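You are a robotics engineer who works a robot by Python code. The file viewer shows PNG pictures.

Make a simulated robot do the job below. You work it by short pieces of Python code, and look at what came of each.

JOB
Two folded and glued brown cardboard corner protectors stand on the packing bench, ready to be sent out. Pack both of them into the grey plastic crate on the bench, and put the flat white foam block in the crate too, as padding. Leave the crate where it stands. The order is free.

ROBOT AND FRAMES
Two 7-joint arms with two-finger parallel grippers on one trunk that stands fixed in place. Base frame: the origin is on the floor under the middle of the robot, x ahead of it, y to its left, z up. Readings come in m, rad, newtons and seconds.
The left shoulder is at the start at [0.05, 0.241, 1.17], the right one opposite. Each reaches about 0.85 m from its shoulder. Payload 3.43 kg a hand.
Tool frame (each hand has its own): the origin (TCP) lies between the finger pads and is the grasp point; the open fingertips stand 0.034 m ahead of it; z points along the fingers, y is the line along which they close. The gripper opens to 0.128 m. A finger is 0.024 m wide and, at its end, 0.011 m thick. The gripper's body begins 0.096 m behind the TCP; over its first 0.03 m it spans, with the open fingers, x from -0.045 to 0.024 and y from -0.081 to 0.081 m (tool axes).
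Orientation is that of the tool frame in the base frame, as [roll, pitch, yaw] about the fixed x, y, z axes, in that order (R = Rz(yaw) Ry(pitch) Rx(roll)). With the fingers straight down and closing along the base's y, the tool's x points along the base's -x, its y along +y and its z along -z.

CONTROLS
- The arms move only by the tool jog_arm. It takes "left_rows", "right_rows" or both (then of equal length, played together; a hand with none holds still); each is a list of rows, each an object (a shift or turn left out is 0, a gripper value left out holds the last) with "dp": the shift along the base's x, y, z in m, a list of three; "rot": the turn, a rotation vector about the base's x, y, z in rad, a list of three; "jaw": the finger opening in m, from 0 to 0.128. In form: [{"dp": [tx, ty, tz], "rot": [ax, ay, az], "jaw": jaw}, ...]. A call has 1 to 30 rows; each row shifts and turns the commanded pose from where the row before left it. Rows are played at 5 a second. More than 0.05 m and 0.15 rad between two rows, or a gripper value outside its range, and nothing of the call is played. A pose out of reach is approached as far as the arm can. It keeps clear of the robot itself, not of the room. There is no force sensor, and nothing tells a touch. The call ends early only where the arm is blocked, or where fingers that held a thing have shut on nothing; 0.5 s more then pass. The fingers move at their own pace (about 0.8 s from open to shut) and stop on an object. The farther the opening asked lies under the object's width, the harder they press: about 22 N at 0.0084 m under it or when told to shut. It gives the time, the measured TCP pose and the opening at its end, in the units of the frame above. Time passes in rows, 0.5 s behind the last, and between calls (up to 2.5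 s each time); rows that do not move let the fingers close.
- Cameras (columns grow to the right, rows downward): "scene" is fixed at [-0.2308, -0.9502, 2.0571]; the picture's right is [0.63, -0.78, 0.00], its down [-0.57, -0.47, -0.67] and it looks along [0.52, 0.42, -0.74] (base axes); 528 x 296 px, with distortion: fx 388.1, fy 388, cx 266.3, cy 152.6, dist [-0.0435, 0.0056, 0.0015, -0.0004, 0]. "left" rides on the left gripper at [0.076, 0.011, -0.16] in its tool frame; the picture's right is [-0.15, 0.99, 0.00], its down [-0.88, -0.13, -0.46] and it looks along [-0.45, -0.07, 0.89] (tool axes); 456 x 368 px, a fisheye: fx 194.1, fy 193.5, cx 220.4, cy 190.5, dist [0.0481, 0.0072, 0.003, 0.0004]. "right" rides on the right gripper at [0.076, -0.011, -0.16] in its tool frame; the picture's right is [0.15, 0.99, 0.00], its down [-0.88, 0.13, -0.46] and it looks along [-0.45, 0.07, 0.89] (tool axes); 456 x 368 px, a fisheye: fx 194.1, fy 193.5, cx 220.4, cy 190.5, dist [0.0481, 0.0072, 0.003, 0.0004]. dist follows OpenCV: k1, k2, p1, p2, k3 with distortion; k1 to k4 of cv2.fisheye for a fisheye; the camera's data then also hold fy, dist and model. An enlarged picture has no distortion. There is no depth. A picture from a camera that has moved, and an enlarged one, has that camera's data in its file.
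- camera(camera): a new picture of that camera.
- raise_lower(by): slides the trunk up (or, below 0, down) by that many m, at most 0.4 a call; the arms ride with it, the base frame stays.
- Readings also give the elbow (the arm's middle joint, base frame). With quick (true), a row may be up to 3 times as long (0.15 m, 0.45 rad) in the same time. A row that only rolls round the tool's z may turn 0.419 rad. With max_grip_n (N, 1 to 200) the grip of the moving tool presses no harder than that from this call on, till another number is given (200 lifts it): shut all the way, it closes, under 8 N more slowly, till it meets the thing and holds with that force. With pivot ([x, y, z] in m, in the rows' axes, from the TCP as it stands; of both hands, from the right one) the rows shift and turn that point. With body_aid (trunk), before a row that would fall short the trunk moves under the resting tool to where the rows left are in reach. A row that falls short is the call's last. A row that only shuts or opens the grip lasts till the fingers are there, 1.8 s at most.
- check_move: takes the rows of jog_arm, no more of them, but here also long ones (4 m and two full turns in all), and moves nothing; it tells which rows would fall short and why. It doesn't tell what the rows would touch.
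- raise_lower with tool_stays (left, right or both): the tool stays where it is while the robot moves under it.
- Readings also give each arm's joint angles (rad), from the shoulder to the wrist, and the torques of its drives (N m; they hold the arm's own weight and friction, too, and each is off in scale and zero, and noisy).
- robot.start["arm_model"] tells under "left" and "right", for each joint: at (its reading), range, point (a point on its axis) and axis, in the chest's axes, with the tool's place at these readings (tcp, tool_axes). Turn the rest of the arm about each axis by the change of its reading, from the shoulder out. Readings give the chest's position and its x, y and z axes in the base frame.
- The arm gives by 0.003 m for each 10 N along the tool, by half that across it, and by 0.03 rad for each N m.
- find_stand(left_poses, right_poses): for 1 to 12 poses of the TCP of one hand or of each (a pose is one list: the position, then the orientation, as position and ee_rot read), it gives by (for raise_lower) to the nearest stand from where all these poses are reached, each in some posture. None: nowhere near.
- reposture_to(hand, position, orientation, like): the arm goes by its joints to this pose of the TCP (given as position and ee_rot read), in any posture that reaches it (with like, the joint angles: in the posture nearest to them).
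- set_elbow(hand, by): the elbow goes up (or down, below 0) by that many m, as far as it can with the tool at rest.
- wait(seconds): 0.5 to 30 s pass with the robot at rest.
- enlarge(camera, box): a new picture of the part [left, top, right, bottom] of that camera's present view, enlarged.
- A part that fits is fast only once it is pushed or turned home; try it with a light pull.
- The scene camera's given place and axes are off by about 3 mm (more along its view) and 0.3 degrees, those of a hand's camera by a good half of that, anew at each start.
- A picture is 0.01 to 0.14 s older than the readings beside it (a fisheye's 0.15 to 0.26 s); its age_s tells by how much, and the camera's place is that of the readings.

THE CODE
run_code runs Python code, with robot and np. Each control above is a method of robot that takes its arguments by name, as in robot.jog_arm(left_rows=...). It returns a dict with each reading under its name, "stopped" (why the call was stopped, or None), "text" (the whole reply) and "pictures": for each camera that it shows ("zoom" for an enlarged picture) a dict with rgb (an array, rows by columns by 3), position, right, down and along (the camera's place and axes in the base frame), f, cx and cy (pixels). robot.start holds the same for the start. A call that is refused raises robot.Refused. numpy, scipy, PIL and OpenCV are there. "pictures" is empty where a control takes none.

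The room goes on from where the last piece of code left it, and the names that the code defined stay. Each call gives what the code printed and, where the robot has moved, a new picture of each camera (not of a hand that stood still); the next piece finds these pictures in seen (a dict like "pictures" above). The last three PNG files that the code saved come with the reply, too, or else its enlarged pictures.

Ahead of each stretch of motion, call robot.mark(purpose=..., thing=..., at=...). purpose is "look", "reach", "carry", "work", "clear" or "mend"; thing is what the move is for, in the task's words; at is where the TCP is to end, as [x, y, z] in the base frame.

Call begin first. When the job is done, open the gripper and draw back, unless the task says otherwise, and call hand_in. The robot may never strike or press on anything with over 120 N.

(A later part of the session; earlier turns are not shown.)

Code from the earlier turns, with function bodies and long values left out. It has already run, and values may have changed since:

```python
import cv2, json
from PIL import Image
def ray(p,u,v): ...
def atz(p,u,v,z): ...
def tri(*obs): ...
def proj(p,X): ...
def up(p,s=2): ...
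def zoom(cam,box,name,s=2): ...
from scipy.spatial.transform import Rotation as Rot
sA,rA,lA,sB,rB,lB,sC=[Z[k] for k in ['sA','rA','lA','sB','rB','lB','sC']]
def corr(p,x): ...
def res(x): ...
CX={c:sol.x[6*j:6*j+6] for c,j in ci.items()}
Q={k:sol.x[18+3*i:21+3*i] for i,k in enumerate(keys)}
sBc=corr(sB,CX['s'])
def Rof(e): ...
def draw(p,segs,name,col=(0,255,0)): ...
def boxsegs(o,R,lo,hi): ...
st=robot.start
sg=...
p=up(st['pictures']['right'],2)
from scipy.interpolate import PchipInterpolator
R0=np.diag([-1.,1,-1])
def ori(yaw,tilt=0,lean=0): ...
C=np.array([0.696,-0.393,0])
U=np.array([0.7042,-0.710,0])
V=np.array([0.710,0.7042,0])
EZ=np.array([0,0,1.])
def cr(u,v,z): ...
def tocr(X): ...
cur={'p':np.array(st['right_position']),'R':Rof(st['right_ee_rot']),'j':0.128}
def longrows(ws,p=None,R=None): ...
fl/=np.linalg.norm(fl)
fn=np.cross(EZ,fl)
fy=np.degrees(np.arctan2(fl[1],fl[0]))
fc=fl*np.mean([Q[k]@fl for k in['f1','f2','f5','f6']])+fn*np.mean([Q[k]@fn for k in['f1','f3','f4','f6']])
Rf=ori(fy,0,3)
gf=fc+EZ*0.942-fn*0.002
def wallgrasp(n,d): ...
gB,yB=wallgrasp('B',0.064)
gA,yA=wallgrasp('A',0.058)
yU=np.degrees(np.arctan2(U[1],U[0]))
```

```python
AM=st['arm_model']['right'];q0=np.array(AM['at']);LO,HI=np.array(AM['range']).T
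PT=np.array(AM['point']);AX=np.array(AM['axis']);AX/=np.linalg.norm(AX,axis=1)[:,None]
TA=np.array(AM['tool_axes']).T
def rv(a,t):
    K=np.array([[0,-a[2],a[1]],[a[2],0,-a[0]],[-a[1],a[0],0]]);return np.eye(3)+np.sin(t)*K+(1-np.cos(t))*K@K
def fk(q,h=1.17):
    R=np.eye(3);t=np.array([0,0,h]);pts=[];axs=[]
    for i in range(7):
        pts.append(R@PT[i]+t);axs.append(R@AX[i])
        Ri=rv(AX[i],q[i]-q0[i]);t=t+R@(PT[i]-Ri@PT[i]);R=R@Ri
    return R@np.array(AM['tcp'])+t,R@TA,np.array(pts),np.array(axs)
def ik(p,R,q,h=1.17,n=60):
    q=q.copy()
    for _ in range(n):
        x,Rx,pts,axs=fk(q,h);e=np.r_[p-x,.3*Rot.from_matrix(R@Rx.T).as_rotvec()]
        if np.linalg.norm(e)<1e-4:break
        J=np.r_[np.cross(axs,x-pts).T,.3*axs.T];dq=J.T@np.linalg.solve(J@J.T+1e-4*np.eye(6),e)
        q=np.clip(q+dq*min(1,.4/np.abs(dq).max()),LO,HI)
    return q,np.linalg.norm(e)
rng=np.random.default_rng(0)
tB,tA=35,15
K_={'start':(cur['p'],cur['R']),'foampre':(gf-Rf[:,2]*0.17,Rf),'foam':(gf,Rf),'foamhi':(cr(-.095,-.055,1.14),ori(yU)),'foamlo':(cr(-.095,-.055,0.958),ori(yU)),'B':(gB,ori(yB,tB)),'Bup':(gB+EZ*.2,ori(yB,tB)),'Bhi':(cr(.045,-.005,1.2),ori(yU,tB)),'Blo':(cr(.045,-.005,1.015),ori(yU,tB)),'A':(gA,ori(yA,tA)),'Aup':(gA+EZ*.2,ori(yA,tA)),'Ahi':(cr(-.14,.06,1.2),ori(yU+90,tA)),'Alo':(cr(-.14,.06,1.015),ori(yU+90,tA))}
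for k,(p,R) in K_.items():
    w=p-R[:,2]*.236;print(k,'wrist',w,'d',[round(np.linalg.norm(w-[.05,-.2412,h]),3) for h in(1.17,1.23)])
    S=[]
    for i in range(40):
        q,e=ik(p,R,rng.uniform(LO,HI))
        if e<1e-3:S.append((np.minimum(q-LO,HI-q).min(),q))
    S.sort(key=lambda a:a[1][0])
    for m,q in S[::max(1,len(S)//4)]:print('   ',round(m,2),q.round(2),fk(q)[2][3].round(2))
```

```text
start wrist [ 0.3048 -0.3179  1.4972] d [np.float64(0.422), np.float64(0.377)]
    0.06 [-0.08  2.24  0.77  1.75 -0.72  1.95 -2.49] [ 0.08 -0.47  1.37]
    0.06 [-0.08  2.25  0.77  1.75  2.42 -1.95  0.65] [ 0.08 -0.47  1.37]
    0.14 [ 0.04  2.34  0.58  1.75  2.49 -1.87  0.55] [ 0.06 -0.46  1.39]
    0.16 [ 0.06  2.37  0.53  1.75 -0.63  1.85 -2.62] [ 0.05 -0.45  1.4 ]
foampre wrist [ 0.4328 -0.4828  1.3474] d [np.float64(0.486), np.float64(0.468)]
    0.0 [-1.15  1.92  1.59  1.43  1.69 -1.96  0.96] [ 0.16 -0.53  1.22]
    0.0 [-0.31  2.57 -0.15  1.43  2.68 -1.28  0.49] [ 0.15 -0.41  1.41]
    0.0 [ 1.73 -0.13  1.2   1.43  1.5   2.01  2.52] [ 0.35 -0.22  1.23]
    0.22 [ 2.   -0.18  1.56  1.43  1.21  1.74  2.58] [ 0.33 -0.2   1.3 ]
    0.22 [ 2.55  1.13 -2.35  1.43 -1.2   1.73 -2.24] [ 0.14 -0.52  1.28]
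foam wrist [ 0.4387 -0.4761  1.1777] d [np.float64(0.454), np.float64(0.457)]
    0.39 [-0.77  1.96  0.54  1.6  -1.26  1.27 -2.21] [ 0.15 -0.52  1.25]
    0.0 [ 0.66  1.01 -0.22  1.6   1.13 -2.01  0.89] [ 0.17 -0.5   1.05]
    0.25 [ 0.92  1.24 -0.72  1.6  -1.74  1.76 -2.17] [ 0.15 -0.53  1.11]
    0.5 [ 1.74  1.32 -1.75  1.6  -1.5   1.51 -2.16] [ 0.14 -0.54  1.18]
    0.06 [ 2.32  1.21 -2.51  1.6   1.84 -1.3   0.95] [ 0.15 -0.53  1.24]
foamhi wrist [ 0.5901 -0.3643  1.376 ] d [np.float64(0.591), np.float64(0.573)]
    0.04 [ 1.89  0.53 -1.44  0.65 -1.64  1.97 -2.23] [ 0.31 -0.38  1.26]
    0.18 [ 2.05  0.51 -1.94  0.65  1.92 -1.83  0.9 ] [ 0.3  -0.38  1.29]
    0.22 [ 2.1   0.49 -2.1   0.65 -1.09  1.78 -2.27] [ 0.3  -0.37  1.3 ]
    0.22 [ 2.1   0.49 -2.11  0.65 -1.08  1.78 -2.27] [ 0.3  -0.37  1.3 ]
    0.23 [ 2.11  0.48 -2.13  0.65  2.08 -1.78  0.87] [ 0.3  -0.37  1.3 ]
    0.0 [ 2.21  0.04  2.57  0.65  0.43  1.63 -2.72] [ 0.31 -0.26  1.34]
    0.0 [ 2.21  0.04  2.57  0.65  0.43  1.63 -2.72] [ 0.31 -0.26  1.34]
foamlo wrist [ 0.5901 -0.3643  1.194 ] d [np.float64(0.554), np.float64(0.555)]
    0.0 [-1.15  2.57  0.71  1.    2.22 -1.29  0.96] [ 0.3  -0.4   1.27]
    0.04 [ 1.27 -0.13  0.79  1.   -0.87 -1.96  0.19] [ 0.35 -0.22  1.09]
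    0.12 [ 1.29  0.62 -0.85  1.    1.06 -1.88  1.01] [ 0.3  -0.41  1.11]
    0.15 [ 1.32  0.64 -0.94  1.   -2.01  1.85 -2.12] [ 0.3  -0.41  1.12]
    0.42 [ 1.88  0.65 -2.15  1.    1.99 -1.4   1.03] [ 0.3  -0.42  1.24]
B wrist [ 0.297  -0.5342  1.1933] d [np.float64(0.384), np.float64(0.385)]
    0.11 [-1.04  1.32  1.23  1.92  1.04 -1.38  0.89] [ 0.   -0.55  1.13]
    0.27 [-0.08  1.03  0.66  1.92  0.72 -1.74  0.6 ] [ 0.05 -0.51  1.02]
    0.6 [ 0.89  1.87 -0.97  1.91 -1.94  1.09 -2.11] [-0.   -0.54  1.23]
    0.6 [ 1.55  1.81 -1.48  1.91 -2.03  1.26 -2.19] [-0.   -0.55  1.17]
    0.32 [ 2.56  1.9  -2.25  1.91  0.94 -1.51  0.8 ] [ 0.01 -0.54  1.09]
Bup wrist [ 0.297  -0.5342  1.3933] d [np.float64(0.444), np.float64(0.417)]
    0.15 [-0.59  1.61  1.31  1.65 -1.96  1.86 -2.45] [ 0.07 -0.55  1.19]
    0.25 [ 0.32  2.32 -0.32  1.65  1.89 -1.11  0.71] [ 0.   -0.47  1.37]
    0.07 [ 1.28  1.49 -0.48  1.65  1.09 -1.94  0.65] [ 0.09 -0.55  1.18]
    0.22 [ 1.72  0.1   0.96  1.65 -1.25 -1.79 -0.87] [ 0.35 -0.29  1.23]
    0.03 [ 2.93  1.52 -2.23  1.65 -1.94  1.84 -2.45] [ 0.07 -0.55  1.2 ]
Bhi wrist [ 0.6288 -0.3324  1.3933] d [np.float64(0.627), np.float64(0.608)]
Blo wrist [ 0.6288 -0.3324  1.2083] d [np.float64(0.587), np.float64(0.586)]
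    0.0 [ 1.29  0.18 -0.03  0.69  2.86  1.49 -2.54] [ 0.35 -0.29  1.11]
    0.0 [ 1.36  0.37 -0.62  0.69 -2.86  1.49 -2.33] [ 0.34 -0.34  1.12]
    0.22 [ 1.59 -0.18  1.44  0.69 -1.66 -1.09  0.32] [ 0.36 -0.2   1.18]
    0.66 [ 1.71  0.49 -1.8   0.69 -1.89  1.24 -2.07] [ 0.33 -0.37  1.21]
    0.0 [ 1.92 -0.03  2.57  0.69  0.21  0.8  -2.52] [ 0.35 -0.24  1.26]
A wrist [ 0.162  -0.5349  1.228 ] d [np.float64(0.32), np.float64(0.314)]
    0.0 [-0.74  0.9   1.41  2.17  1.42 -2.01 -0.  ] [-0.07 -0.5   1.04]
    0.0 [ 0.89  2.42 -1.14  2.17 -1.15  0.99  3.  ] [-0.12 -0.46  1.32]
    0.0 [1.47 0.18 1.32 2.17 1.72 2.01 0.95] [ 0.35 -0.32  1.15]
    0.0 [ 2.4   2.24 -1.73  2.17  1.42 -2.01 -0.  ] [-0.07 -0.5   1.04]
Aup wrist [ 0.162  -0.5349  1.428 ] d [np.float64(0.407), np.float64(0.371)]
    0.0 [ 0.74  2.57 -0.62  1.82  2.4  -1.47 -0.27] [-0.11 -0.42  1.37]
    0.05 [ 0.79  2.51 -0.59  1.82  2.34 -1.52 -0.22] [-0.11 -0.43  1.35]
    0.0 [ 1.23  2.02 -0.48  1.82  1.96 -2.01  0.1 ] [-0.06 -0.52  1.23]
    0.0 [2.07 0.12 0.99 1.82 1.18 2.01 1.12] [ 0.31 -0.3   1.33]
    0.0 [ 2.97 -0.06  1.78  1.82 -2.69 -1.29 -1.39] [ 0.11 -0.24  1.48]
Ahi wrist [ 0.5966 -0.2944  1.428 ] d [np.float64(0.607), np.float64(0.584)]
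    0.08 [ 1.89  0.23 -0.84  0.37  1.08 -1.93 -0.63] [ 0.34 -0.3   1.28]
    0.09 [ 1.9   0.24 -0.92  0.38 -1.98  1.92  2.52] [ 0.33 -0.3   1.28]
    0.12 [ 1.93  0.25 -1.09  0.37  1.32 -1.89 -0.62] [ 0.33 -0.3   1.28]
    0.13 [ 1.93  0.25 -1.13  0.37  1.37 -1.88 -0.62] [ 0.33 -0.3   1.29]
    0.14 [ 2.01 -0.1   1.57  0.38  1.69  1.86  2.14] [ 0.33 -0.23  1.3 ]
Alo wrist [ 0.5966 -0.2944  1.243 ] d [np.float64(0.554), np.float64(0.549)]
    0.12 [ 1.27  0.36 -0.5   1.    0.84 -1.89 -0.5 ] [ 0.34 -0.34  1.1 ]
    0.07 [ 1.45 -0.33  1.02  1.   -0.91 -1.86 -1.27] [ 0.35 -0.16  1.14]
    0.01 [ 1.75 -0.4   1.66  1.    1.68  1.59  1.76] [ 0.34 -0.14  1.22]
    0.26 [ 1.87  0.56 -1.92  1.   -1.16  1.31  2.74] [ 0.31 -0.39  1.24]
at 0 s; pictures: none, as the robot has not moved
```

```python
a=Q['A_Rout']-Q['A_corner'];a[2]=0;a/=np.linalg.norm(a)
yA=np.degrees(np.arctan2(a[1],a[0]));gA=Q['A_corner']+a*.06-np.cross(EZ,a)*.01;gA[2]=1.006;tA=32;print(gA,yA)
print(robot.check_move(right_rows=longrows([(gA+EZ*.1,ori(yA,tA)),(gA,ori(yA,tA)),(gA+EZ*.19,ori(yA,tA)),(cr(-.1,0,1.2),ori(yU,tA)),(cr(-.09,.1,1.02),ori(yU,tA))]))['text'])
print(robot.check_move(right_rows=longrows([(gB+EZ*.1,ori(yB,tB)),(gB,ori(yB,tB)),(gB+EZ*.19,ori(yB,tB)),(cr(-.02,0,1.2),ori(yU,tB)),(cr(.045,-.005,1.02),ori(yU,tB))]))['text'])
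for zz in(0.2,0.23):
  for seed in([2.55,1.13,-2.35,1.43,-1.2,1.73,-2.24],[2.2,1.2,-1.9,1.43,-1.3,1.85,-2.24]):
    pp=gf-Rf[:,2]*zz;q1,e=ik(pp,Rf,np.array(seed));print(pp,q1,e)
    for t in np.linspace(0,1,7):
        x,R,pts,_=fk(q0+(q1-q0)*t);print('  ',round(t,2),x,R[:,2].round(2),pts[3].round(2))
```

```text
[ 0.2676 -0.5934  1.006 ] -93.77337506510769
right hand would fall short: row 4, 5 (row 4: joint 2 at its end (1 is at the shoulder); short by 0.019 m and 0.035 rad; another posture of the arm reaches the last pose; with body_aid the robot looks for a place from which the rows are in reach)
right hand would fall short: row 4, 5 (row 4: joint 1, 2 at its end (1 is at the shoulder); short by 0.034 m and 0.0 rad; another posture of the arm reaches the last pose; with body_aid the robot looks for a place from which the rows are in reach)
[ 0.4399 -0.4747  1.1417] [ 2.5802  1.0942 -2.3278  1.3694 -1.1721  1.7887 -2.2655] 1.0074968715157586e-05
   0.0 [ 0.3041 -0.3183  1.2608] [ 0.  0. -1.] [ 0.06 -0.46  1.39]
   0.17 [ 0.2895 -0.4245  1.2467] [ 0.14  0.21 -0.97] [-0.   -0.5   1.33]
   0.33 [ 0.2941 -0.4792  1.1871] [ 0.21  0.41 -0.89] [-0.01 -0.54  1.25]
   0.5 [ 0.3334 -0.4764  1.125 ] [ 0.17  0.54 -0.82] [ 0.03 -0.55  1.19]
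   0.67 [ 0.3852 -0.4452  1.0923] [ 0.07  0.54 -0.84] [ 0.09 -0.55  1.18]
   0.83 [ 0.4257 -0.4327  1.0958] [ 0.01  0.36 -0.93] [ 0.14 -0.53  1.22]
   1.0 [ 0.4399 -0.4747  1.1417] [ 0.03  0.04 -1.  ] [ 0.14 -0.51  1.29]
[ 0.4399 -0.4747  1.1417] [ 2.2827  1.1689 -1.8736  1.3695 -1.3388  1.9322 -2.2167] 2.751700777538124e-05
   0.0 [ 0.3041 -0.3183  1.2608] [ 0.  0. -1.] [ 0.06 -0.46  1.39]
   0.17 [ 0.2903 -0.4221  1.2534] [ 0.14  0.15 -0.98] [ 0.   -0.5   1.33]
   0.33 [ 0.2881 -0.4859  1.2039] [ 0.2   0.31 -0.93] [-0.01 -0.53  1.26]
   0.5 [ 0.3163 -0.5013  1.1446] [ 0.19  0.43 -0.88] [ 0.02 -0.55  1.2 ]
   0.67 [ 0.3641 -0.4841  1.1072] [ 0.11  0.44 -0.89] [ 0.07 -0.55  1.18]
   0.83 [ 0.4105 -0.4653  1.1047] [ 0.04  0.31 -0.95] [ 0.13 -0.54  1.2 ]
   1.0 [ 0.4399 -0.4747  1.1417] [ 0.03  0.04 -1.  ] [ 0.16 -0.52  1.26]
[ 0.4389 -0.4759  1.1717] [ 2.6008  1.0471 -2.3102  1.2944 -1.149   1.8478 -2.2921] 7.308276742456986e-05
   0.0 [ 0.3041 -0.3183  1.2608] [ 0.  0. -1.] [ 0.06 -0.46  1.39]
   0.17 [ 0.2887 -0.4257  1.249 ] [ 0.15  0.22 -0.96] [-0.   -0.51  1.32]
   0.33 [ 0.2939 -0.4805  1.1906] [ 0.21  0.43 -0.88] [-0.01 -0.54  1.24]
   0.5 [ 0.3351 -0.477   1.1312] [ 0.17  0.57 -0.81] [ 0.03 -0.55  1.19]
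   0.67 [ 0.3883 -0.4453  1.1038] [ 0.06  0.55 -0.83] [ 0.1  -0.55  1.18]
   0.83 [ 0.4285 -0.4334  1.115 ] [ 0.    0.37 -0.93] [ 0.15 -0.53  1.23]
   1.0 [ 0.4388 -0.4758  1.1717] [ 0.03  0.04 -1.  ] [ 0.15 -0.5   1.31]
[ 0.4389 -0.4759  1.1717] [ 2.3194  1.1214 -1.8561  1.294  -1.3317  1.9949 -2.2387] 9.97812962010118e-07
   0.0 [ 0.3041 -0.3183  1.2608] [ 0.  0. -1.] [ 0.06 -0.46  1.39]
   0.17 [ 0.2892 -0.424   1.2562] [ 0.14  0.16 -0.98] [ 0.   -0.5   1.33]
   0.33 [ 0.2871 -0.4885  1.2078] [ 0.21  0.33 -0.92] [-0.01 -0.53  1.26]
   0.5 [ 0.3173 -0.5033  1.1507] [ 0.19  0.45 -0.87] [ 0.02 -0.55  1.2 ]
   0.67 [ 0.3669 -0.4852  1.1183] [ 0.11  0.46 -0.88] [ 0.08 -0.55  1.18]
   0.83 [ 0.4132 -0.4664  1.124 ] [ 0.04  0.32 -0.95] [ 0.14 -0.54  1.21]
   1.0 [ 0.4389 -0.4759  1.1717] [ 0.03  0.04 -1.  ] [ 0.17 -0.51  1.27]
at 0 s; pictures: scene
```

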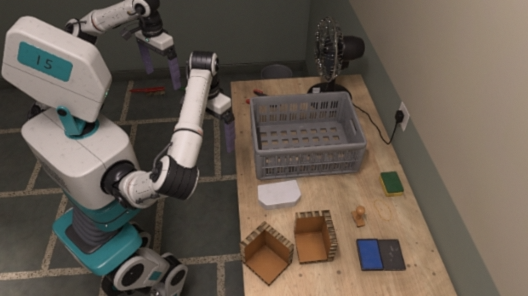

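```python
def grid(lo,hi,s=.008):
    return np.stack(np.meshgrid(*[np.linspace(a,b,max(2,int((b-a)/s)+1)) for a,b in zip(lo,hi)]),-1).reshape(-1,3)
def hand(j):
    h=j/2
    return {'f+':np.r_[grid([-.012,h,0],[.012,h+.012,.034]),grid([-.013,h,-.115],[.013,h+.019,0])],'f-':np.r_[grid([-.012,-h-.012,0],[.012,-h,.034]),grid([-.013,-h-.019,-.115],[.013,-h,0])],
    'body':np.r_[grid([-.024,-.069,-.15],[.024,.069,-.096]),grid([-.045,-.04,-.27],[.04,.04,-.145]),grid([-.045,-.04,-.15],[0,.04,-.096])],'cam':grid([.055,-.035,-.2],[.105,.012,-.15])}
def sdbox(X,o,R,lo,hi):
    L=(X-o)@R;d=np.maximum(np.array(lo)-L,L-np.array(hi));return (np.linalg.norm(np.maximum(d,0),axis=1)+np.minimum(d.max(1),0)).min()
RC=np.c_[U,V,EZ]
OB={'near':(C,RC,[-.2,-.15,.9],[.2,.0-.137,1.073]),'far':(C,RC,[-.2,.137,.9],[.2,.15,1.073]),'left':(C,RC,[-.2,-.15,.9],[-.187,.15,1.073]),'right':(C,RC,[.187,-.15,.9],[.2,.15,1.073])}
def prot(n):
    a=Q[n+'_Lout']-Q[n+'_corner'];a[2]=0;a/=np.linalg.norm(a);R=np.c_[a,np.cross(EZ,a),EZ];o=Q[n+'_corner']*[1,1,0]+EZ*.9
    return {n+'L':(o,R,[0,0,0],[.109,.02,.118]),n+'R':(o,R,[0,0,0],[.02,.121,.118]),n+'F':(o,R,[0,0,0],[.109,.121,.02])}
OB.update(prot('A'));OB.update(prot('B'))
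def clear(p,R,j,skip=(),extra=None):
    H=hand(j)
    if extra is not None:H['load']=extra
    return sorted((round(float(sdbox(v@R.T+p,*o)),4),k,n) for k,v in H.items() for n,o in OB.items() if n not in skip)
pp=gf+EZ*.225-fn*.035;q1,e=ik(pp,Rf,np.array([2.45,1.15,-2.1,1.35,-1.25,1.85,-2.24]));print(pp,q1,e)
for t in np.linspace(0,1,13):
    x,R,pts,_=fk(q0+(q1-q0)*t);print('  ',round(t,2),x,clear(x,R,.128)[:2])
print(clear(gf,Rf,.108)[:4])
```

```text
[ 0.4239 -0.4932  1.167 ] [ 2.501   1.1522 -2.0995  1.3209 -1.2749  1.9446 -2.289 ] 5.147056019740314e-06
   0.0 [ 0.3041 -0.3183  1.2608] [(0.2046, 'f-', 'left'), (0.2046, 'f-', 'near')]
   0.08 [ 0.2962 -0.3763  1.2646] [(0.2119, 'f+', 'left'), (0.2119, 'f+', 'near')]
   0.17 [ 0.2865 -0.4262  1.2542] [(0.1916, 'f-', 'AL'), (0.1917, 'f-', 'AR')]
   0.25 [ 0.281  -0.4645  1.2317] [(0.1574, 'f-', 'AL'), (0.1576, 'f-', 'AR')]
   0.33 [ 0.2838 -0.4891  1.2019] [(0.1215, 'f-', 'AL'), (0.1215, 'f-', 'AR')]
   0.42 [ 0.2957 -0.5002  1.1706] [(0.086, 'f-', 'AL'), (0.086, 'f-', 'AR')]
   0.5 [ 0.3154 -0.4998  1.1429] [(0.0572, 'f-', 'AL'), (0.0572, 'f-', 'AR')]
   0.58 [ 0.3397 -0.4915  1.1225] [(0.0442, 'f-', 'AL'), (0.0442, 'f-', 'AR')]
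   0.67 [ 0.365  -0.48    1.1113] [(0.0528, 'f-', 'AL'), (0.0528, 'f-', 'AR')]
   0.75 [ 0.3883 -0.4704  1.1098] [(0.0514, 'f+', 'near'), (0.0545, 'f+', 'left')]
   0.83 [ 0.4073 -0.4674  1.1182] [(0.0412, 'f+', 'near'), (0.0475, 'f+', 'left')]
   0.92 [ 0.4201 -0.4745  1.137 ] [(0.0481, 'f+', 'near'), (0.0574, 'f+', 'left')]
   1.0 [ 0.4238 -0.4932  1.167 ] [(0.0732, 'f+', 'near'), (0.0886, 'f+', 'left')]
[(0.0052, 'f+', 'near'), (0.0134, 'body', 'near'), (0.039, 'body', 'left'), (0.0459, 'f+', 'left')]
at 0 s; pictures: none, as the robot has not moved
```

```python
pp=gf+EZ*.215-fn*.035;q1,e=ik(pp,Rf,np.array([2.45,1.15,-2.1,1.35,-1.25,1.85,-2.24]))
L=lambda a:[float(x) for x in a]
robot.mark(purpose='reach',thing='flat white foam block',at=L(gf))
r=robot.reposture_to(hand='right',position=L(pp),orientation=L(Rot.from_matrix(Rf).as_euler('xyz')),like=L(q1))
print(r['text']);print(pp,q1)
```

```text
time: 5.0
left_position: [0.3721, -0.0215, 1.2992]
left_ee_rot: [-3.139, 0.0, -3.14]
left_gripper_width: 0.1282
left_joint angles: [2.389, 0.005, -1.518, 1.016, -0.85, 2.0, -1.941]
left_joint torques: [9.59, 3.49, 5.37, -3.95, -0.15, 0.22, 0.09]
left_elbow: [0.2613, 0.2249, 1.3969]
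right_position: [0.4239, -0.4927, 1.1571]
right_ee_rot: [3.091, 0.0, 2.426]
right_gripper_width: 0.1279
right_joint angles: [2.428, 1.183, -2.009, 1.346, -1.314, 1.957, -2.271]
right_joint torques: [8.99, -8.44, 5.04, -0.54, -0.04, 0.02, 0.04]
right_elbow: [0.1425, -0.5204, 1.2668]
trunk travel left (down, up): [-0.341, 0.06]
chest position: [-0.0001, 0.0007, 1.1701]
chest axes: [[1.0, 0.0, 0.0001], [0.0, 1.0, 0.0], [-0.0001, 0.0, 1.0]]
[ 0.4239 -0.4932  1.157 ] [ 2.4927  1.1704 -2.1051  1.347  -1.2809  1.9261 -2.2815]
at 5 s; pictures: scene, right
```

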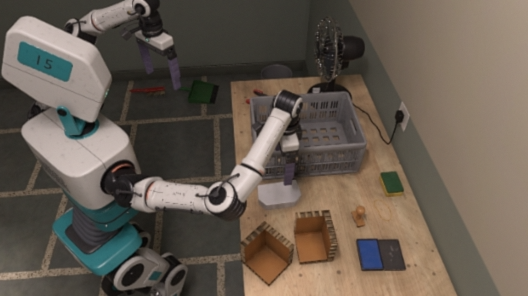

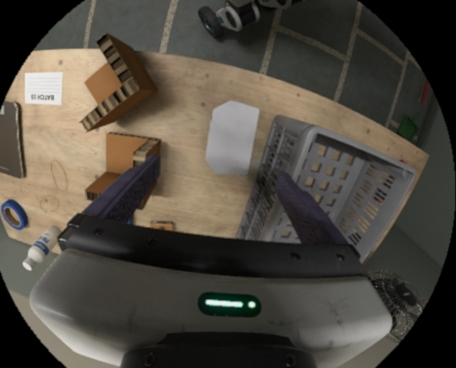

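```python
cur.update(p=pp.copy(),R=Rf.copy())
Rs=Rof(st['right_ee_rot'])
def hcorr(p,R):
    M=R@Rs.T;return corr(p,np.r_[M@CX['r'][:3],M@CX['r'][3:]])
def loop(ps): return [(ps[i],ps[(i+1)%len(ps)]) for i in range(len(ps))]
rim=loop([cr(a*.1885,b*.138,1.072) for a,b in((-1,-1),(1,-1),(1,1),(-1,1))])+loop([cr(a*.2,b*.15,1.072) for a,b in((-1,-1),(1,-1),(1,1),(-1,1))])
sg=loop([Q['f%d'%i] for i in range(1,7)])+rim
h1=hcorr(zoom('right',[190,85,340,235],'h1'),Rof(r['right_ee_rot']));draw(h1,sg,'h1')
h2=hcorr(zoom('right',[290,120,410,240],'h2'),Rof(r['right_ee_rot']));draw(h2,sg,'h2')
ws=[(gf,Rf),(gf-Rf[:,2]*.2,Rf),(cr(-.095,-.055,1.14),ori(yU)),(cr(-.095,-.055,0.958),ori(yU)),(cr(-.095,-.055,1.14),ori(yU)),
    (gB+EZ*.09,ori(yB,tB)),(gB,ori(yB,tB)),(gB+EZ*.2,ori(yB,tB)),(cr(-.01,-.005,1.2),ori(yU,tB)),(cr(.045,-.005,1.015),ori(yU,tB)),(cr(0,-.005,1.15),ori(yU,tB)),
    (gA+EZ*.1,ori(yA,tA)),(gA,ori(yA,tA)),(gA+EZ*.15,ori(yA,tA)),(cr(-.09,.0,1.2),ori(yU,tA)),(cr(-.09,.1,1.02),ori(yU,tA))]
print(robot.check_move(right_rows=longrows(ws))['text'])
```

```text
right hand would fall short: row 12, 13, 14, 15 (row 12: joint 1, 3, 6 at its end (1 is at the shoulder); short by 0.095 m and 0.175 rad; another posture of the arm reaches the last pose; with body_aid the robot looks for a place from which the rows are in reach)
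at 5 s; pictures: scene, h1.png, h2.png
```

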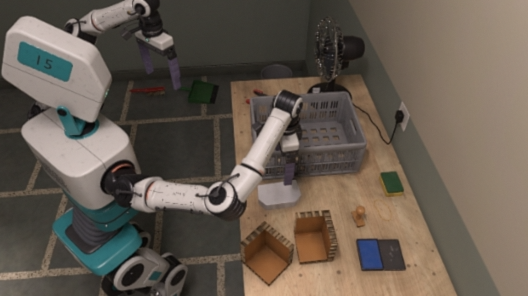

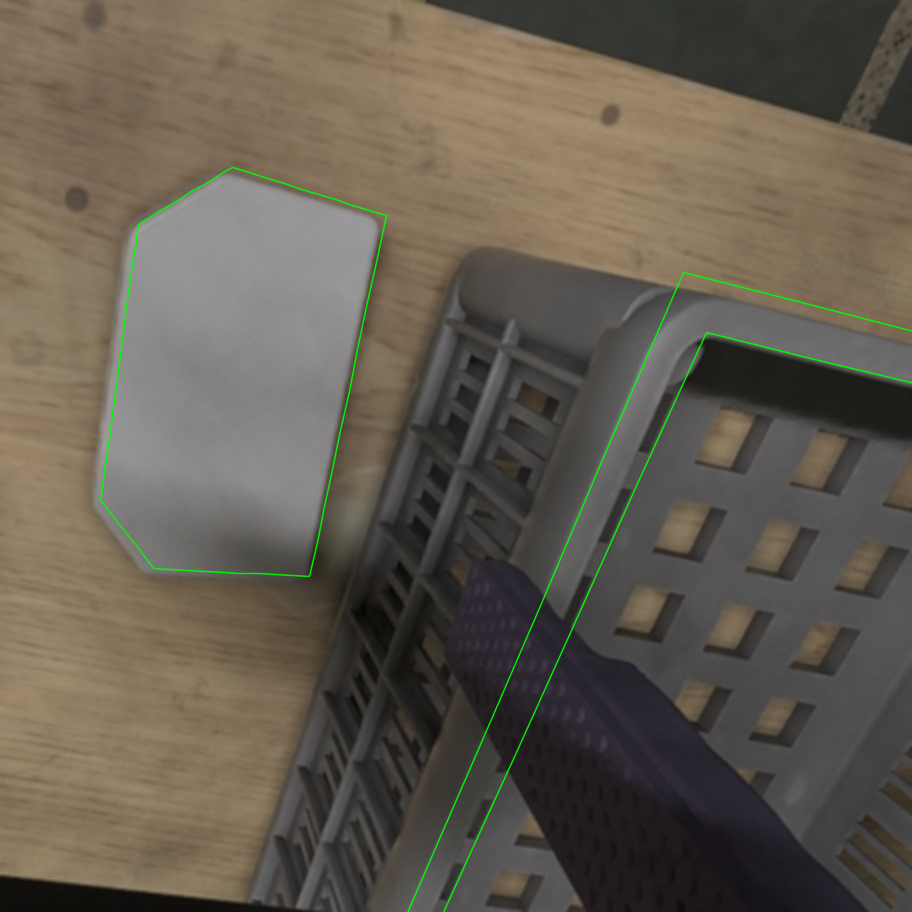

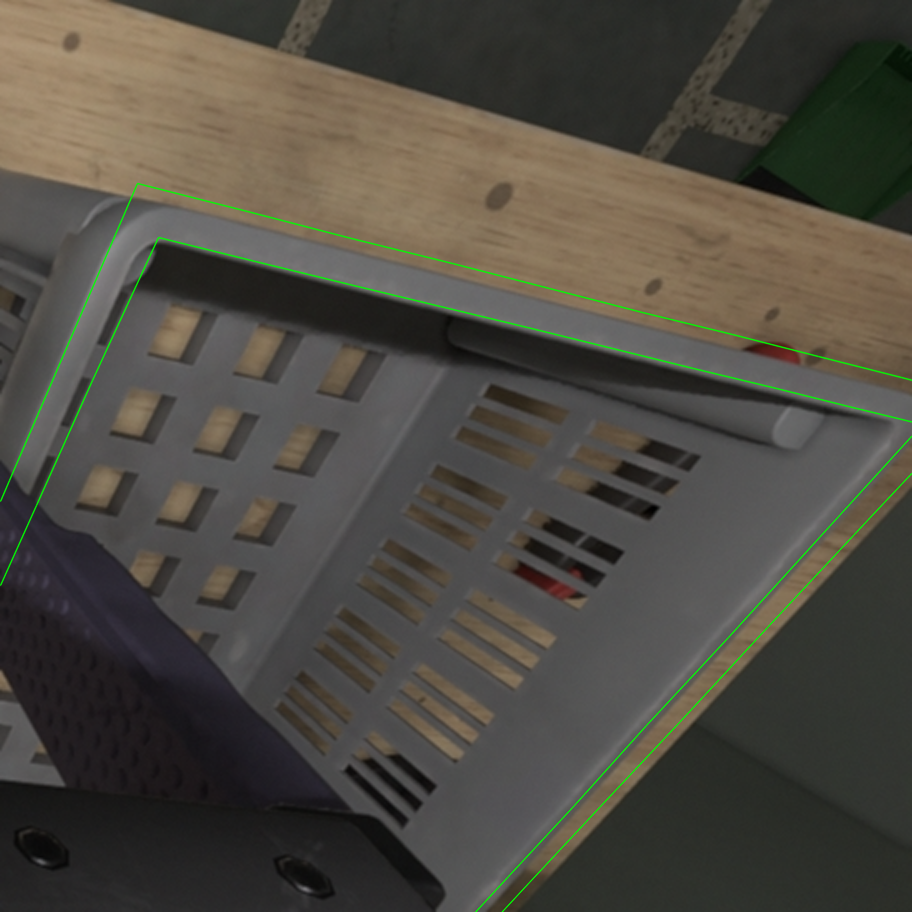

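```python
for a,b in(((272,293),(355,400)),((274,320),(316,391)),((296,291),(340,432)),((333,289),(310,479)),((337,315),(272,470)),((299,318),(300,423))):
    X,e=tri((sBc,*a),(h2,*b));print(tocr(X),e)
print('post',tocr(tri((sBc,200,113),(h2,797,428))[0]))
pre=[(gf,Rf),(cr(-.095,-.055,1.14),ori(yU)),(gB+EZ*.09,ori(yB,tB)),(gB,ori(yB,tB)),(gB+EZ*.2,ori(yB,tB)),(cr(-.01,-.005,1.2),ori(yU,tB)),(cr(.045,-.005,1.015),ori(yU,tB)),(cr(0,-.005,1.135),ori(yU,tB))]
gAL,yAL=wallgrasp('A',0.058);gAL[2]=1.006
for nm,g,y,t in(('R',gA,yA,32),('R',gA,yA,20),('R',gA,yA,10),('R',gA,yA,0),('R',gA,yA,45),('L',gAL,yAL,0),('L',gAL,yAL,15),('L',gAL,yAL,30)):
    ws=pre+[(cr(-.06,-.2,1.13),ori((yU+y)/2,(tB+t)/2)),(g+EZ*.07,ori(y,t)),(g,ori(y,t)),(g+EZ*.05,ori(y,t)),(cr(-.12,-.2,1.2),ori((yU+y)/2,t)),(cr(-.10,.0,1.2),ori(yU,t)),(cr(-.09,.1,1.02),ori(yU,t))]
    print(nm,t,robot.check_move(right_rows=longrows(ws))['text'][:170])
```

```text
[-0.1458  0.0136  1.0036] [0.0017, 0.0017]
[-0.1434  0.015   0.9803] [0.0001, 0.0001]
[-0.1264  0.047   0.971 ] [0.0015, 0.0015]
[-0.1016  0.0523  0.9649] [0.0017, 0.0017]
[-0.1005  0.0372  0.9576] [0.0006, 0.0006]
[-0.1257  0.0317  0.9635] [0.0001, 0.0001]
post [-0.1772  0.1536  1.0358]
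R 32 right hand would fall short: row 10, 11, 12, 13 (row 10: joint 3, 6 at its end (1 is at the shoulder); short by 0.092 m and 0.14 rad; another posture of the arm reaches t
R 20 right hand would fall short: row 10, 11, 12, 13 (row 10: joint 1, 3, 6 at its end (1 is at the shoulder); short by 0.088 m and 0.14 rad; another posture of the arm reache
R 10 right hand would fall short: row 10, 11, 12, 13, 15 (row 10: joint 1, 6 at its end (1 is at the shoulder); short by 0.087 m and 0.157 rad; no clear posture reaches the la
R 0 right hand would fall short: row 10, 11, 12, 13, 14, 15 (row 10: joint 1, 6 at its end (1 is at the shoulder); short by 0.085 m and 0.157 rad; no clear posture reaches th
R 45 right hand would fall short: row 10, 11, 12, 13 (row 10: joint 3, 6 at its end (1 is at the shoulder); short by 0.097 m and 0.157 rad; another posture of the arm reaches 
L 0 right hand would fall short: row 14, 15 (row 14: joint 2, 6 at its end (1 is at the shoulder); short by 0.089 m and 0.157 rad; no clear posture reaches the last pose from
L 15 right hand would fall short: row 10, 11, 12, 15 (row 10: joint 6, 7 at its end (1 is at the shoulder); short by 0.011 m and 0.017 rad; the last pose is in reach with the 
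L 30 right hand would fall short: row 10, 11, 12 (row 10: joint 7 at its end (1 is at the shoulder); short by 0.038 m and 0.052 rad; another posture of the arm reaches the las
at 5 s; pictures: scene
```

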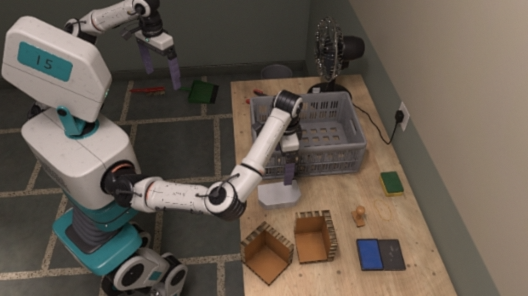

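```python
for dz in(0,-.03,-.06):
  for nm,g,y,t in(('R',gA,yA,32),('R',gA,yA,40),('R',gA,yA,24)):
   for zm in(1.12,1.08):
    ws=pre+[(cr(-.06,-.17,1.12),ori((2*yU+y)/3,(tB+t)/2)),(cr(-.1,-.3,zm),ori((yU+2*y)/3,(tB+t)/2)),(g+EZ*.06,ori(y,t)),(g,ori(y,t)),(g+EZ*.04,ori(y,t)),(cr(-.13,-.33,zm),ori((yU+2*y)/3,t)),(cr(-.12,-.2,1.2),ori((2*yU+y)/3,t)),(cr(-.10,.0,1.2),ori(yU,t)),(cr(-.09,.1,1.02),ori(yU,t))]
    ws=[(p+EZ*dz,R) for p,R in ws]
    print(dz,nm,t,zm,robot.check_move(right_rows=longrows(ws))['text'][:150])
```

```text
0 R 32 1.12 right hand would fall short: row 11, 12, 13, 14 (row 11: joint 3, 6 at its end (1 is at the shoulder); short by 0.095 m and 0.157 rad; another posture
0 R 32 1.08 right hand would fall short: row 11, 12, 13, 14 (row 11: joint 3, 6 at its end (1 is at the shoulder); short by 0.085 m and 0.14 rad; another posture 
0 R 40 1.12 right hand would fall short: row 11, 12, 13, 14 (row 11: joint 3, 6 at its end (1 is at the shoulder); short by 0.097 m and 0.157 rad; another posture
0 R 40 1.08 right hand would fall short: row 11, 12, 13, 14 (row 11: joint 3, 6 at its end (1 is at the shoulder); short by 0.087 m and 0.157 rad; another posture
0 R 24 1.12 right hand would fall short: row 11, 12, 13, 14 (row 11: joint 1, 3, 6 at its end (1 is at the shoulder); short by 0.092 m and 0.175 rad; another post
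0 R 24 1.08 right hand would fall short: row 11, 12, 13, 14 (row 11: joint 6 at its end (1 is at the shoulder); short by 0.086 m and 0.175 rad; another posture of
-0.03 R 32 1.12 right hand would fall short: row 11, 12, 13, 14 (row 11: joint 6 at its end (1 is at the shoulder); short by 0.09 m and 0.157 rad; another posture of 
-0.03 R 32 1.08 every row is in reach
-0.03 R 40 1.12 right hand would fall short: row 11, 12, 13, 14 (row 11: joint 3, 6 at its end (1 is at the shoulder); short by 0.09 m and 0.157 rad; another posture 
-0.03 R 40 1.08 every row is in reach
-0.03 R 24 1.12 every row is in reach
-0.03 R 24 1.08 every row is in reach
-0.06 R 32 1.12 every row is in reach
-0.06 R 32 1.08 every row is in reach
-0.06 R 40 1.12 every row is in reach
-0.06 R 40 1.08 every row is in reach
-0.06 R 24 1.12 every row is in reach
-0.06 R 24 1.08 every row is in reach
at 5 s; pictures: scene
```

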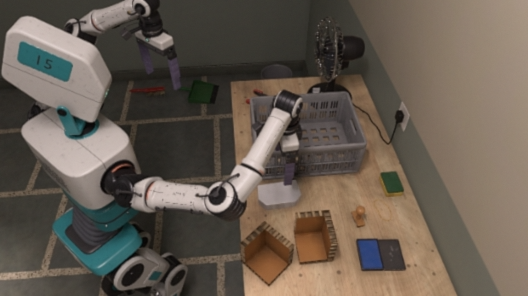

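```python
def plan(ws,vmax=.036,wmax=.11,slow_end=.008):
    W=[(cur['p'],cur['R'],cur['j'])]
    for w in ws: W.append((np.array(w[0]),w[1],w[2] if len(w)>2 else W[-1][2]))
    rvs=np.array([Rot.from_matrix(w[1]@W[0][1].T).as_rotvec() for w in W]);ps=np.array([w[0] for w in W])
    d=np.maximum(np.linalg.norm(np.diff(ps,axis=0),axis=1),np.linalg.norm(np.diff(rvs,axis=0),axis=1)*vmax/wmax)
    s=np.r_[0,np.cumsum(d)];f=PchipInterpolator(s,np.c_[ps@RC,rvs,[w[2] for w in W]])
    ss=np.linspace(0,s[-1],2000);Y=f(ss)
    dl=np.maximum(np.linalg.norm(np.diff(Y[:,:3],axis=0),axis=1),np.linalg.norm(np.diff(Y[:,3:6],axis=0),axis=1)*vmax/wmax);l=np.cumsum(dl)
    v=np.minimum(vmax,np.minimum(np.sqrt(.008**2+2*.008*l),np.sqrt(slow_end**2+2*.004*(l[-1]-l))))
    T=np.r_[0,np.cumsum(dl/v)];n=int(np.ceil(T[-1]));Y=f(np.interp(np.linspace(0,T[-1],n+1)[1:],T,ss))
    return [(np.linalg.solve(RC.T,y[:3]),Rot.from_rotvec(y[3:6]).as_matrix()@W[0][1],float(np.clip(y[6],0,.128))) for y in Y]
def minclear(path,skip=(),extra=None,j=None):
    return sorted(clear(p,R,jj if j is None else j,skip,extra)[0]+(i,) for i,(p,R,jj) in enumerate(path))[:3]
def show(r):
    print({k:r[k] for k in('stopped','time','right_position','right_ee_rot','right_gripper_width','right_joint angles','right_joint torques','right_elbow','chest position')})
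def go(path,**kw):
    global last
    rows=longrows(path)
    if any(abs(w[2]-cur['j'])>1e-6 for w in path):
        for a,w in zip(rows,path):a['jaw']=w[2]
    t=robot.check_move(right_rows=rows)['text'];assert 'every row' in t,t
    last=robot.jog_arm(right_rows=rows,**kw);show(last)
    cur.update(p=path[-1][0],R=path[-1][1],j=path[-1][2]);print('err',np.array(last['right_position'])-cur['p'])
    assert not last['stopped'],last['text']
    return last
def jaw(j,**kw):
    global last
    last=robot.jog_arm(right_rows=[{'jaw':j}],**kw);cur['j']=j;show(last);return last
gf=fc+EZ*.942-fn*.004
path=plan([(gf+EZ*.14-fn*.02,Rf,.108),(gf-Rf[:,2]*.05,Rf),(gf,Rf)]);mc=minclear(path);print(len(path),mc)
assert mc[0][0]>.005
go(path)
h3=hcorr(zoom('right',[120,90,340,270],'h3'),Rof(last['right_ee_rot']));
```

```text
11 [(0.0072, 'f+', 'near', 10), (0.0074, 'f+', 'near', 9), (0.0079, 'f+', 'near', 8)]
{'stopped': None, 'time': 7.5, 'right_position': [0.4465, -0.4686, 0.9425], 'right_ee_rot': [3.088, 0.0, 2.425], 'right_gripper_width': 0.1068, 'right_joint angles': [2.053, 1.295, -2.14, 1.597, -1.415, 1.421, -2.169], 'right_joint torques': [9.18, -4.39, 5.96, -0.51, 0.03, -0.08, -0.01], 'right_elbow': [0.1429, -0.5328, 1.2055], 'chest position': [0.0, 0.0007, 1.1701]}
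err [ 0.0011 -0.0003  0.0005]
at 8 s; pictures: scene, right, h3.png
```

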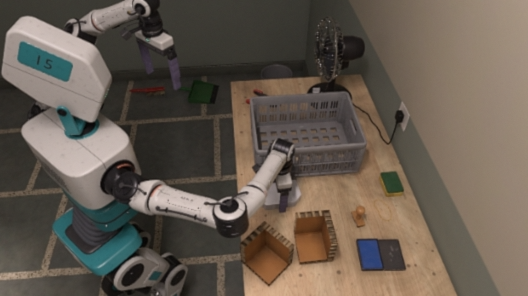

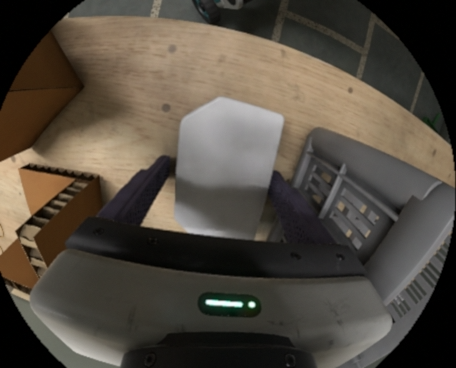

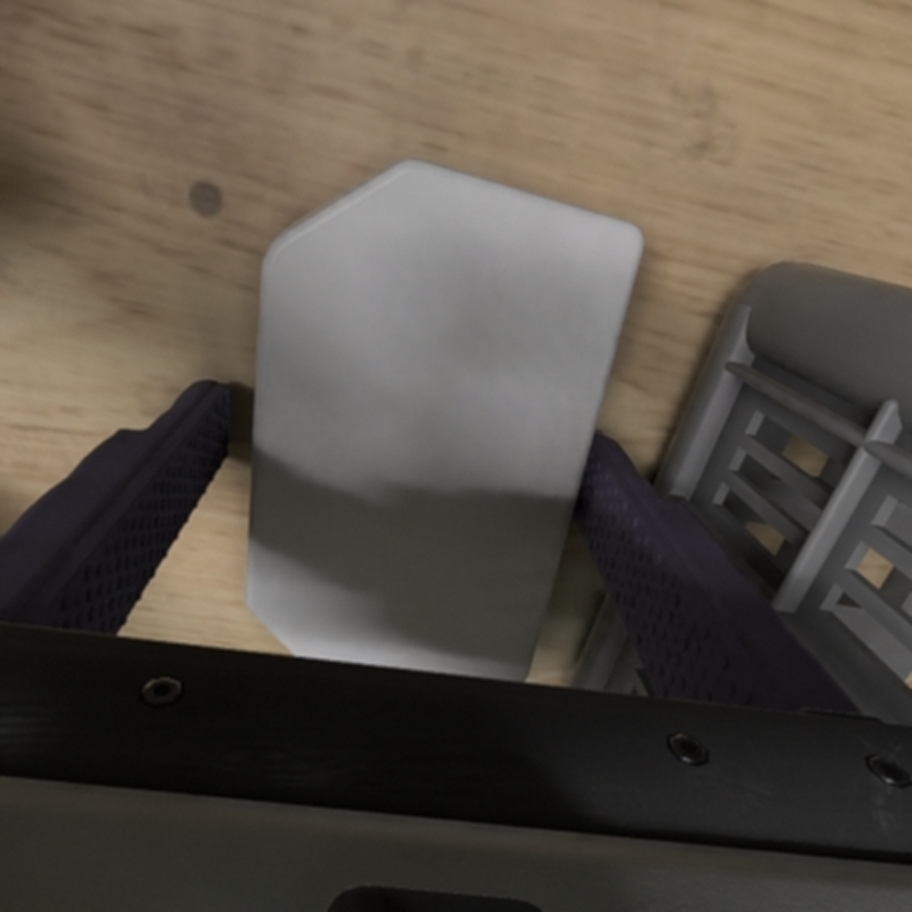

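```python
jaw(0.0,max_grip_n=10)
assert .08<last['right_gripper_width']<.1
robot.mark(purpose='carry',thing='flat white foam block',at=L(cr(-.095,-.056,0.956)))
last=robot.raise_lower(by=0.058);show(last)
cur['p']=cur['p']+EZ*(last['chest position'][2]-1.17);print(cur['p'])
h4=hcorr(zoom('right',[120,90,340,270],'h4'),Rof(last['right_ee_rot']));
s4=corr(zoom('scene',[240,150,330,220],'s4'),CX['s'])
```

```text
{'stopped': None, 'time': 9.0, 'right_position': [0.4465, -0.4686, 0.9426], 'right_ee_rot': [3.088, 0.0, 2.425], 'right_gripper_width': 0.0945, 'right_joint angles': [2.054, 1.295, -2.14, 1.599, -1.415, 1.421, -2.169], 'right_joint torques': [9.26, -4.61, 5.94, -0.61, 0.03, -0.05, 0.0], 'right_elbow': [0.1429, -0.5328, 1.2055], 'chest position': [0.0, 0.0007, 1.1701]}
{'stopped': None, 'time': 10.3, 'right_position': [0.4462, -0.468, 1.0001], 'right_ee_rot': [3.088, 0.0, 2.425], 'right_gripper_width': 0.0945, 'right_joint angles': [2.056, 1.295, -2.143, 1.597, -1.415, 1.421, -2.169], 'right_joint torques': [9.75, -4.47, 6.3, -0.57, 0.15, 0.04, -0.02], 'right_elbow': [0.1426, -0.5334, 1.2689], 'chest position': [0.0008, -0.0001, 1.229]}
[ 0.4454 -0.4683  1.001 ]
at 10 s; pictures: scene, right, left, h4.png, s4.png
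```

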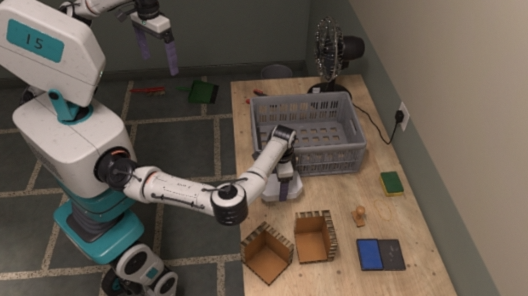

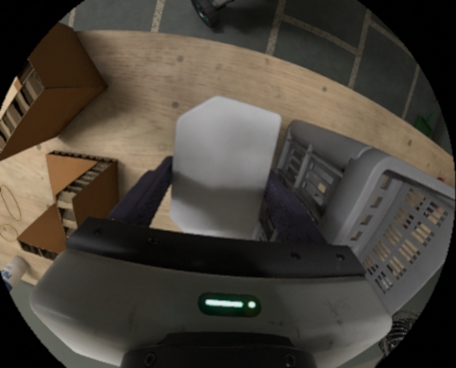

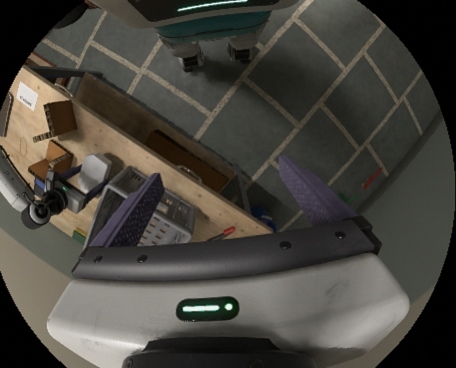

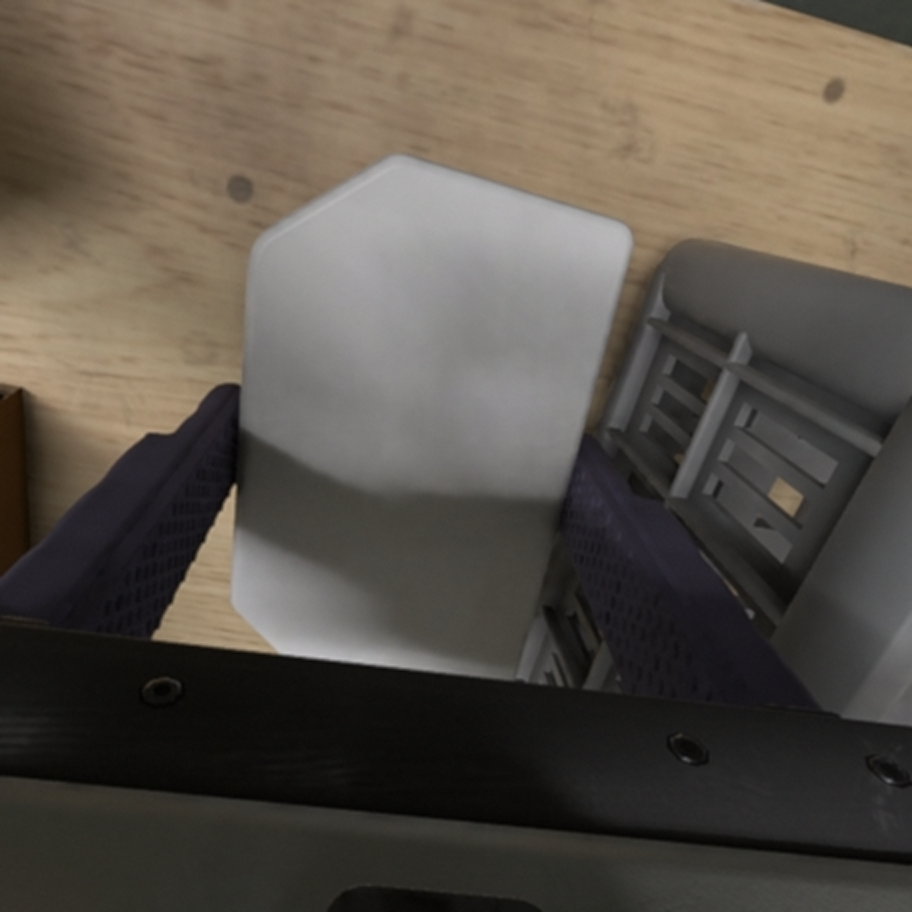

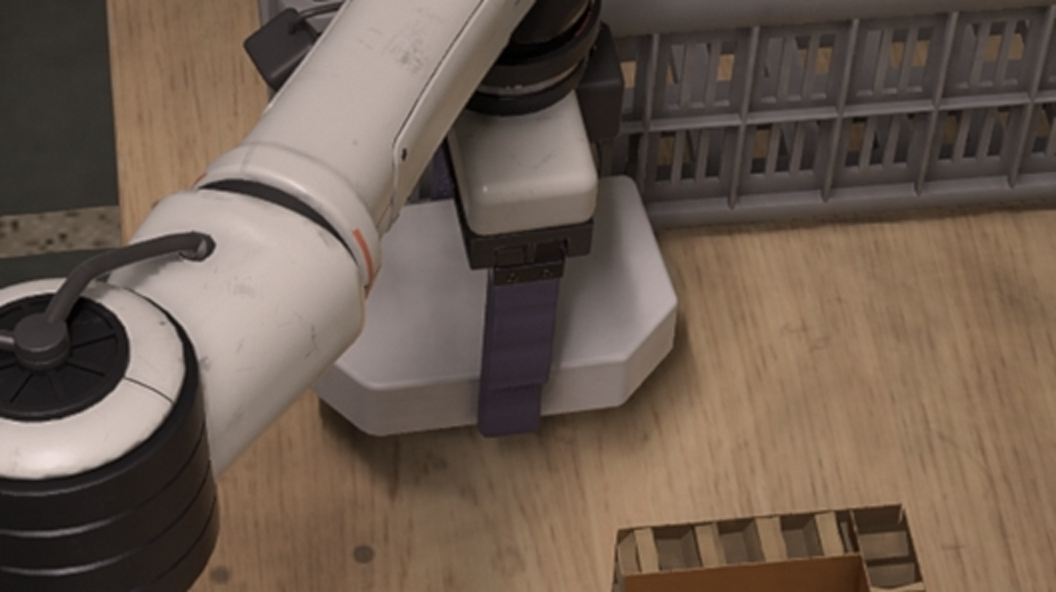

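```python
lBc=corr(lB,CX['l']);rBc=corr(rB,CX['r'])
for z in(.905,.915):
    print(z)
    for nm,p,pts in(('l',lBc,[(575,603),(607,622),(590,641),(558,624)]),('l',lBc,[(637,635),(669,653),(653,674),(620,657)]),('h1',h1,[(715,405),(773,416),(750,474),(692,463)]),('h1',h1,[(818,428),(868,439),(838,494),(790,484)]),('h2',h2,[(345,343),(386,352),(355,400),(316,391)]),('s',sBc,[(236,323),(233,295),(272,293),(274,320)]),('r',rBc,[(424,607),(458,635),(420,661),(386,632)])):
        print(nm,[tocr(atz(p,*x,z))[:2].round(4).tolist() for x in pts])
```

```text
0.905
l [[-0.0291, 0.0348], [-0.0273, 0.0609], [-0.0042, 0.0593], [-0.0046, 0.0338]]
l [[-0.0296, 0.0838], [-0.0287, 0.1104], [-0.0039, 0.1109], [-0.0038, 0.0838]]
h1 [[-0.1567, -0.0156], [-0.1577, 0.0123], [-0.1317, 0.0151], [-0.1309, -0.0136]]
h1 [[-0.1571, 0.0351], [-0.1574, 0.0603], [-0.1315, 0.0605], [-0.1313, 0.0358]]
h2 [[-0.1573, 0.0843], [-0.1575, 0.108], [-0.1315, 0.1068], [-0.1317, 0.0836]]
s [[-0.1613, 0.0889], [-0.161, 0.1158], [-0.1343, 0.1152], [-0.1356, 0.0893]]
r [[-0.0712, -0.0577], [-0.0737, -0.0346], [-0.0477, -0.0336], [-0.0459, -0.0574]]
0.915
l [[-0.0386, 0.034], [-0.0369, 0.0596], [-0.0142, 0.058], [-0.0145, 0.0329]]
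l [[-0.0391, 0.082], [-0.0382, 0.1082], [-0.0138, 0.1086], [-0.0138, 0.082]]
h1 [[-0.1577, -0.0222], [-0.1586, 0.005], [-0.1333, 0.0077], [-0.1325, -0.0203]]
h1 [[-0.158, 0.0272], [-0.1583, 0.0518], [-0.1331, 0.052], [-0.1328, 0.0279]]
h2 [[-0.1582, 0.0752], [-0.1584, 0.0983], [-0.1331, 0.0972], [-0.1332, 0.0745]]
s [[-0.1622, 0.079], [-0.1618, 0.1057], [-0.1354, 0.1051], [-0.1366, 0.0794]]
r [[-0.0771, -0.0621], [-0.0796, -0.0395], [-0.0541, -0.0385], [-0.0523, -0.0619]]
at 10 s; pictures: none, as the robot has not moved
```

```python
foamL=(grid([-.078,-.048,-.042],[.078,.048,-.009])@np.c_[fl,fn,EZ].T)@Rf
Rp=ori(yU,0,1);pf=cr(-.095,-.060,.9525);c0=tocr(cur['p'])
path=plan([(cr(c0[0],c0[1],1.105),ori(-43,0,2)),(cr(-.115,-.195,1.148),Rp),(cr(-.1,-.09,1.148),Rp),(cr(-.095,-.056,1.105),Rp),(pf,Rp)],slow_end=.005)
mc=minclear(path,extra=foamL,j=.0945);print(len(path),mc)
print([round(min(sdbox(foamL@R.T+p,*OB[n]) for n in('near','left')),3) for p,R,j in path])
assert mc[0][0]>.006
go(path)
h5=hcorr(zoom('right',[60,70,380,290],'h5'),Rof(last['right_ee_rot']));draw(h5,rim,'h5')
l5=corr(zoom('left',[90,155,200,250],'l5'),CX['l'])
s5=corr(zoom('scene',[240,85,375,180],'s5'),CX['s']);draw(s5,rim,'s5')
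```

```text
19 [(0.006, 'body', 'near', 18), (0.0064, 'body', 'near', 17), (0.0072, 'body', 'near', 16)]
[np.float64(0.027), np.float64(0.028), np.float64(0.028), np.float64(0.029), np.float64(0.027), np.float64(0.03), np.float64(0.031), np.float64(0.031), np.float64(0.032), np.float64(0.022), np.float64(0.014), np.float64(0.014), np.float64(0.014), np.float64(0.014), np.float64(0.014), np.float64(0.014), np.float64(0.014), np.float64(0.014), np.float64(0.014)]
Traceback (most recent call last):
  File "code19", line 7, in <module>
    assert mc[0][0]>.006
           ^^^^^^^^^^^^^
AssertionError
at 10 s; pictures: none, as the robot has not moved
```

```python
Rp=ori(yU,0,.7);pf=cr(-.095,-.058,.9525)
path=plan([(cr(c0[0],c0[1],1.105),ori(-43,0,2)),(cr(-.115,-.195,1.148),Rp),(cr(-.1,-.09,1.148),Rp),(cr(-.094,-.054,1.105),Rp),(pf,Rp)],slow_end=.005)
mc=minclear(path,extra=foamL,j=.0945);print(len(path),mc)
assert mc[0][0]>.006
go(path)
h5=hcorr(zoom('right',[60,70,380,290],'h5'),Rof(last['right_ee_rot']));draw(h5,rim,'h5')
l5=corr(zoom('left',[90,155,200,250],'l5'),CX['l'])
s5=corr(zoom('scene',[240,85,375,180],'s5'),CX['s']);draw(s5,rim,'s5')
```

```text
19 [(0.0086, 'body', 'near', 18), (0.009, 'body', 'near', 17), (0.0098, 'body', 'near', 16)]
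{'stopped': None, 'time': 14.5, 'right_position': [0.5887, -0.3662, 0.9539], 'right_ee_rot': [3.121, 0.0, 2.354], 'right_gripper_width': 0.0939, 'right_joint angles': [1.712, 0.7, -2.012, 1.021, -1.279, 1.318, -2.091], 'right_joint torques': [13.42, -0.99, 3.77, -0.66, 0.07, 0.08, 0.01], 'right_elbow': [0.2946, -0.4279, 1.258], 'chest position': [0.0004, 0.0001, 1.2295]}
err [0.0008 0.0002 0.0014]
at 14 s; pictures: scene, right, h5.png, l5.png, s5.png
```

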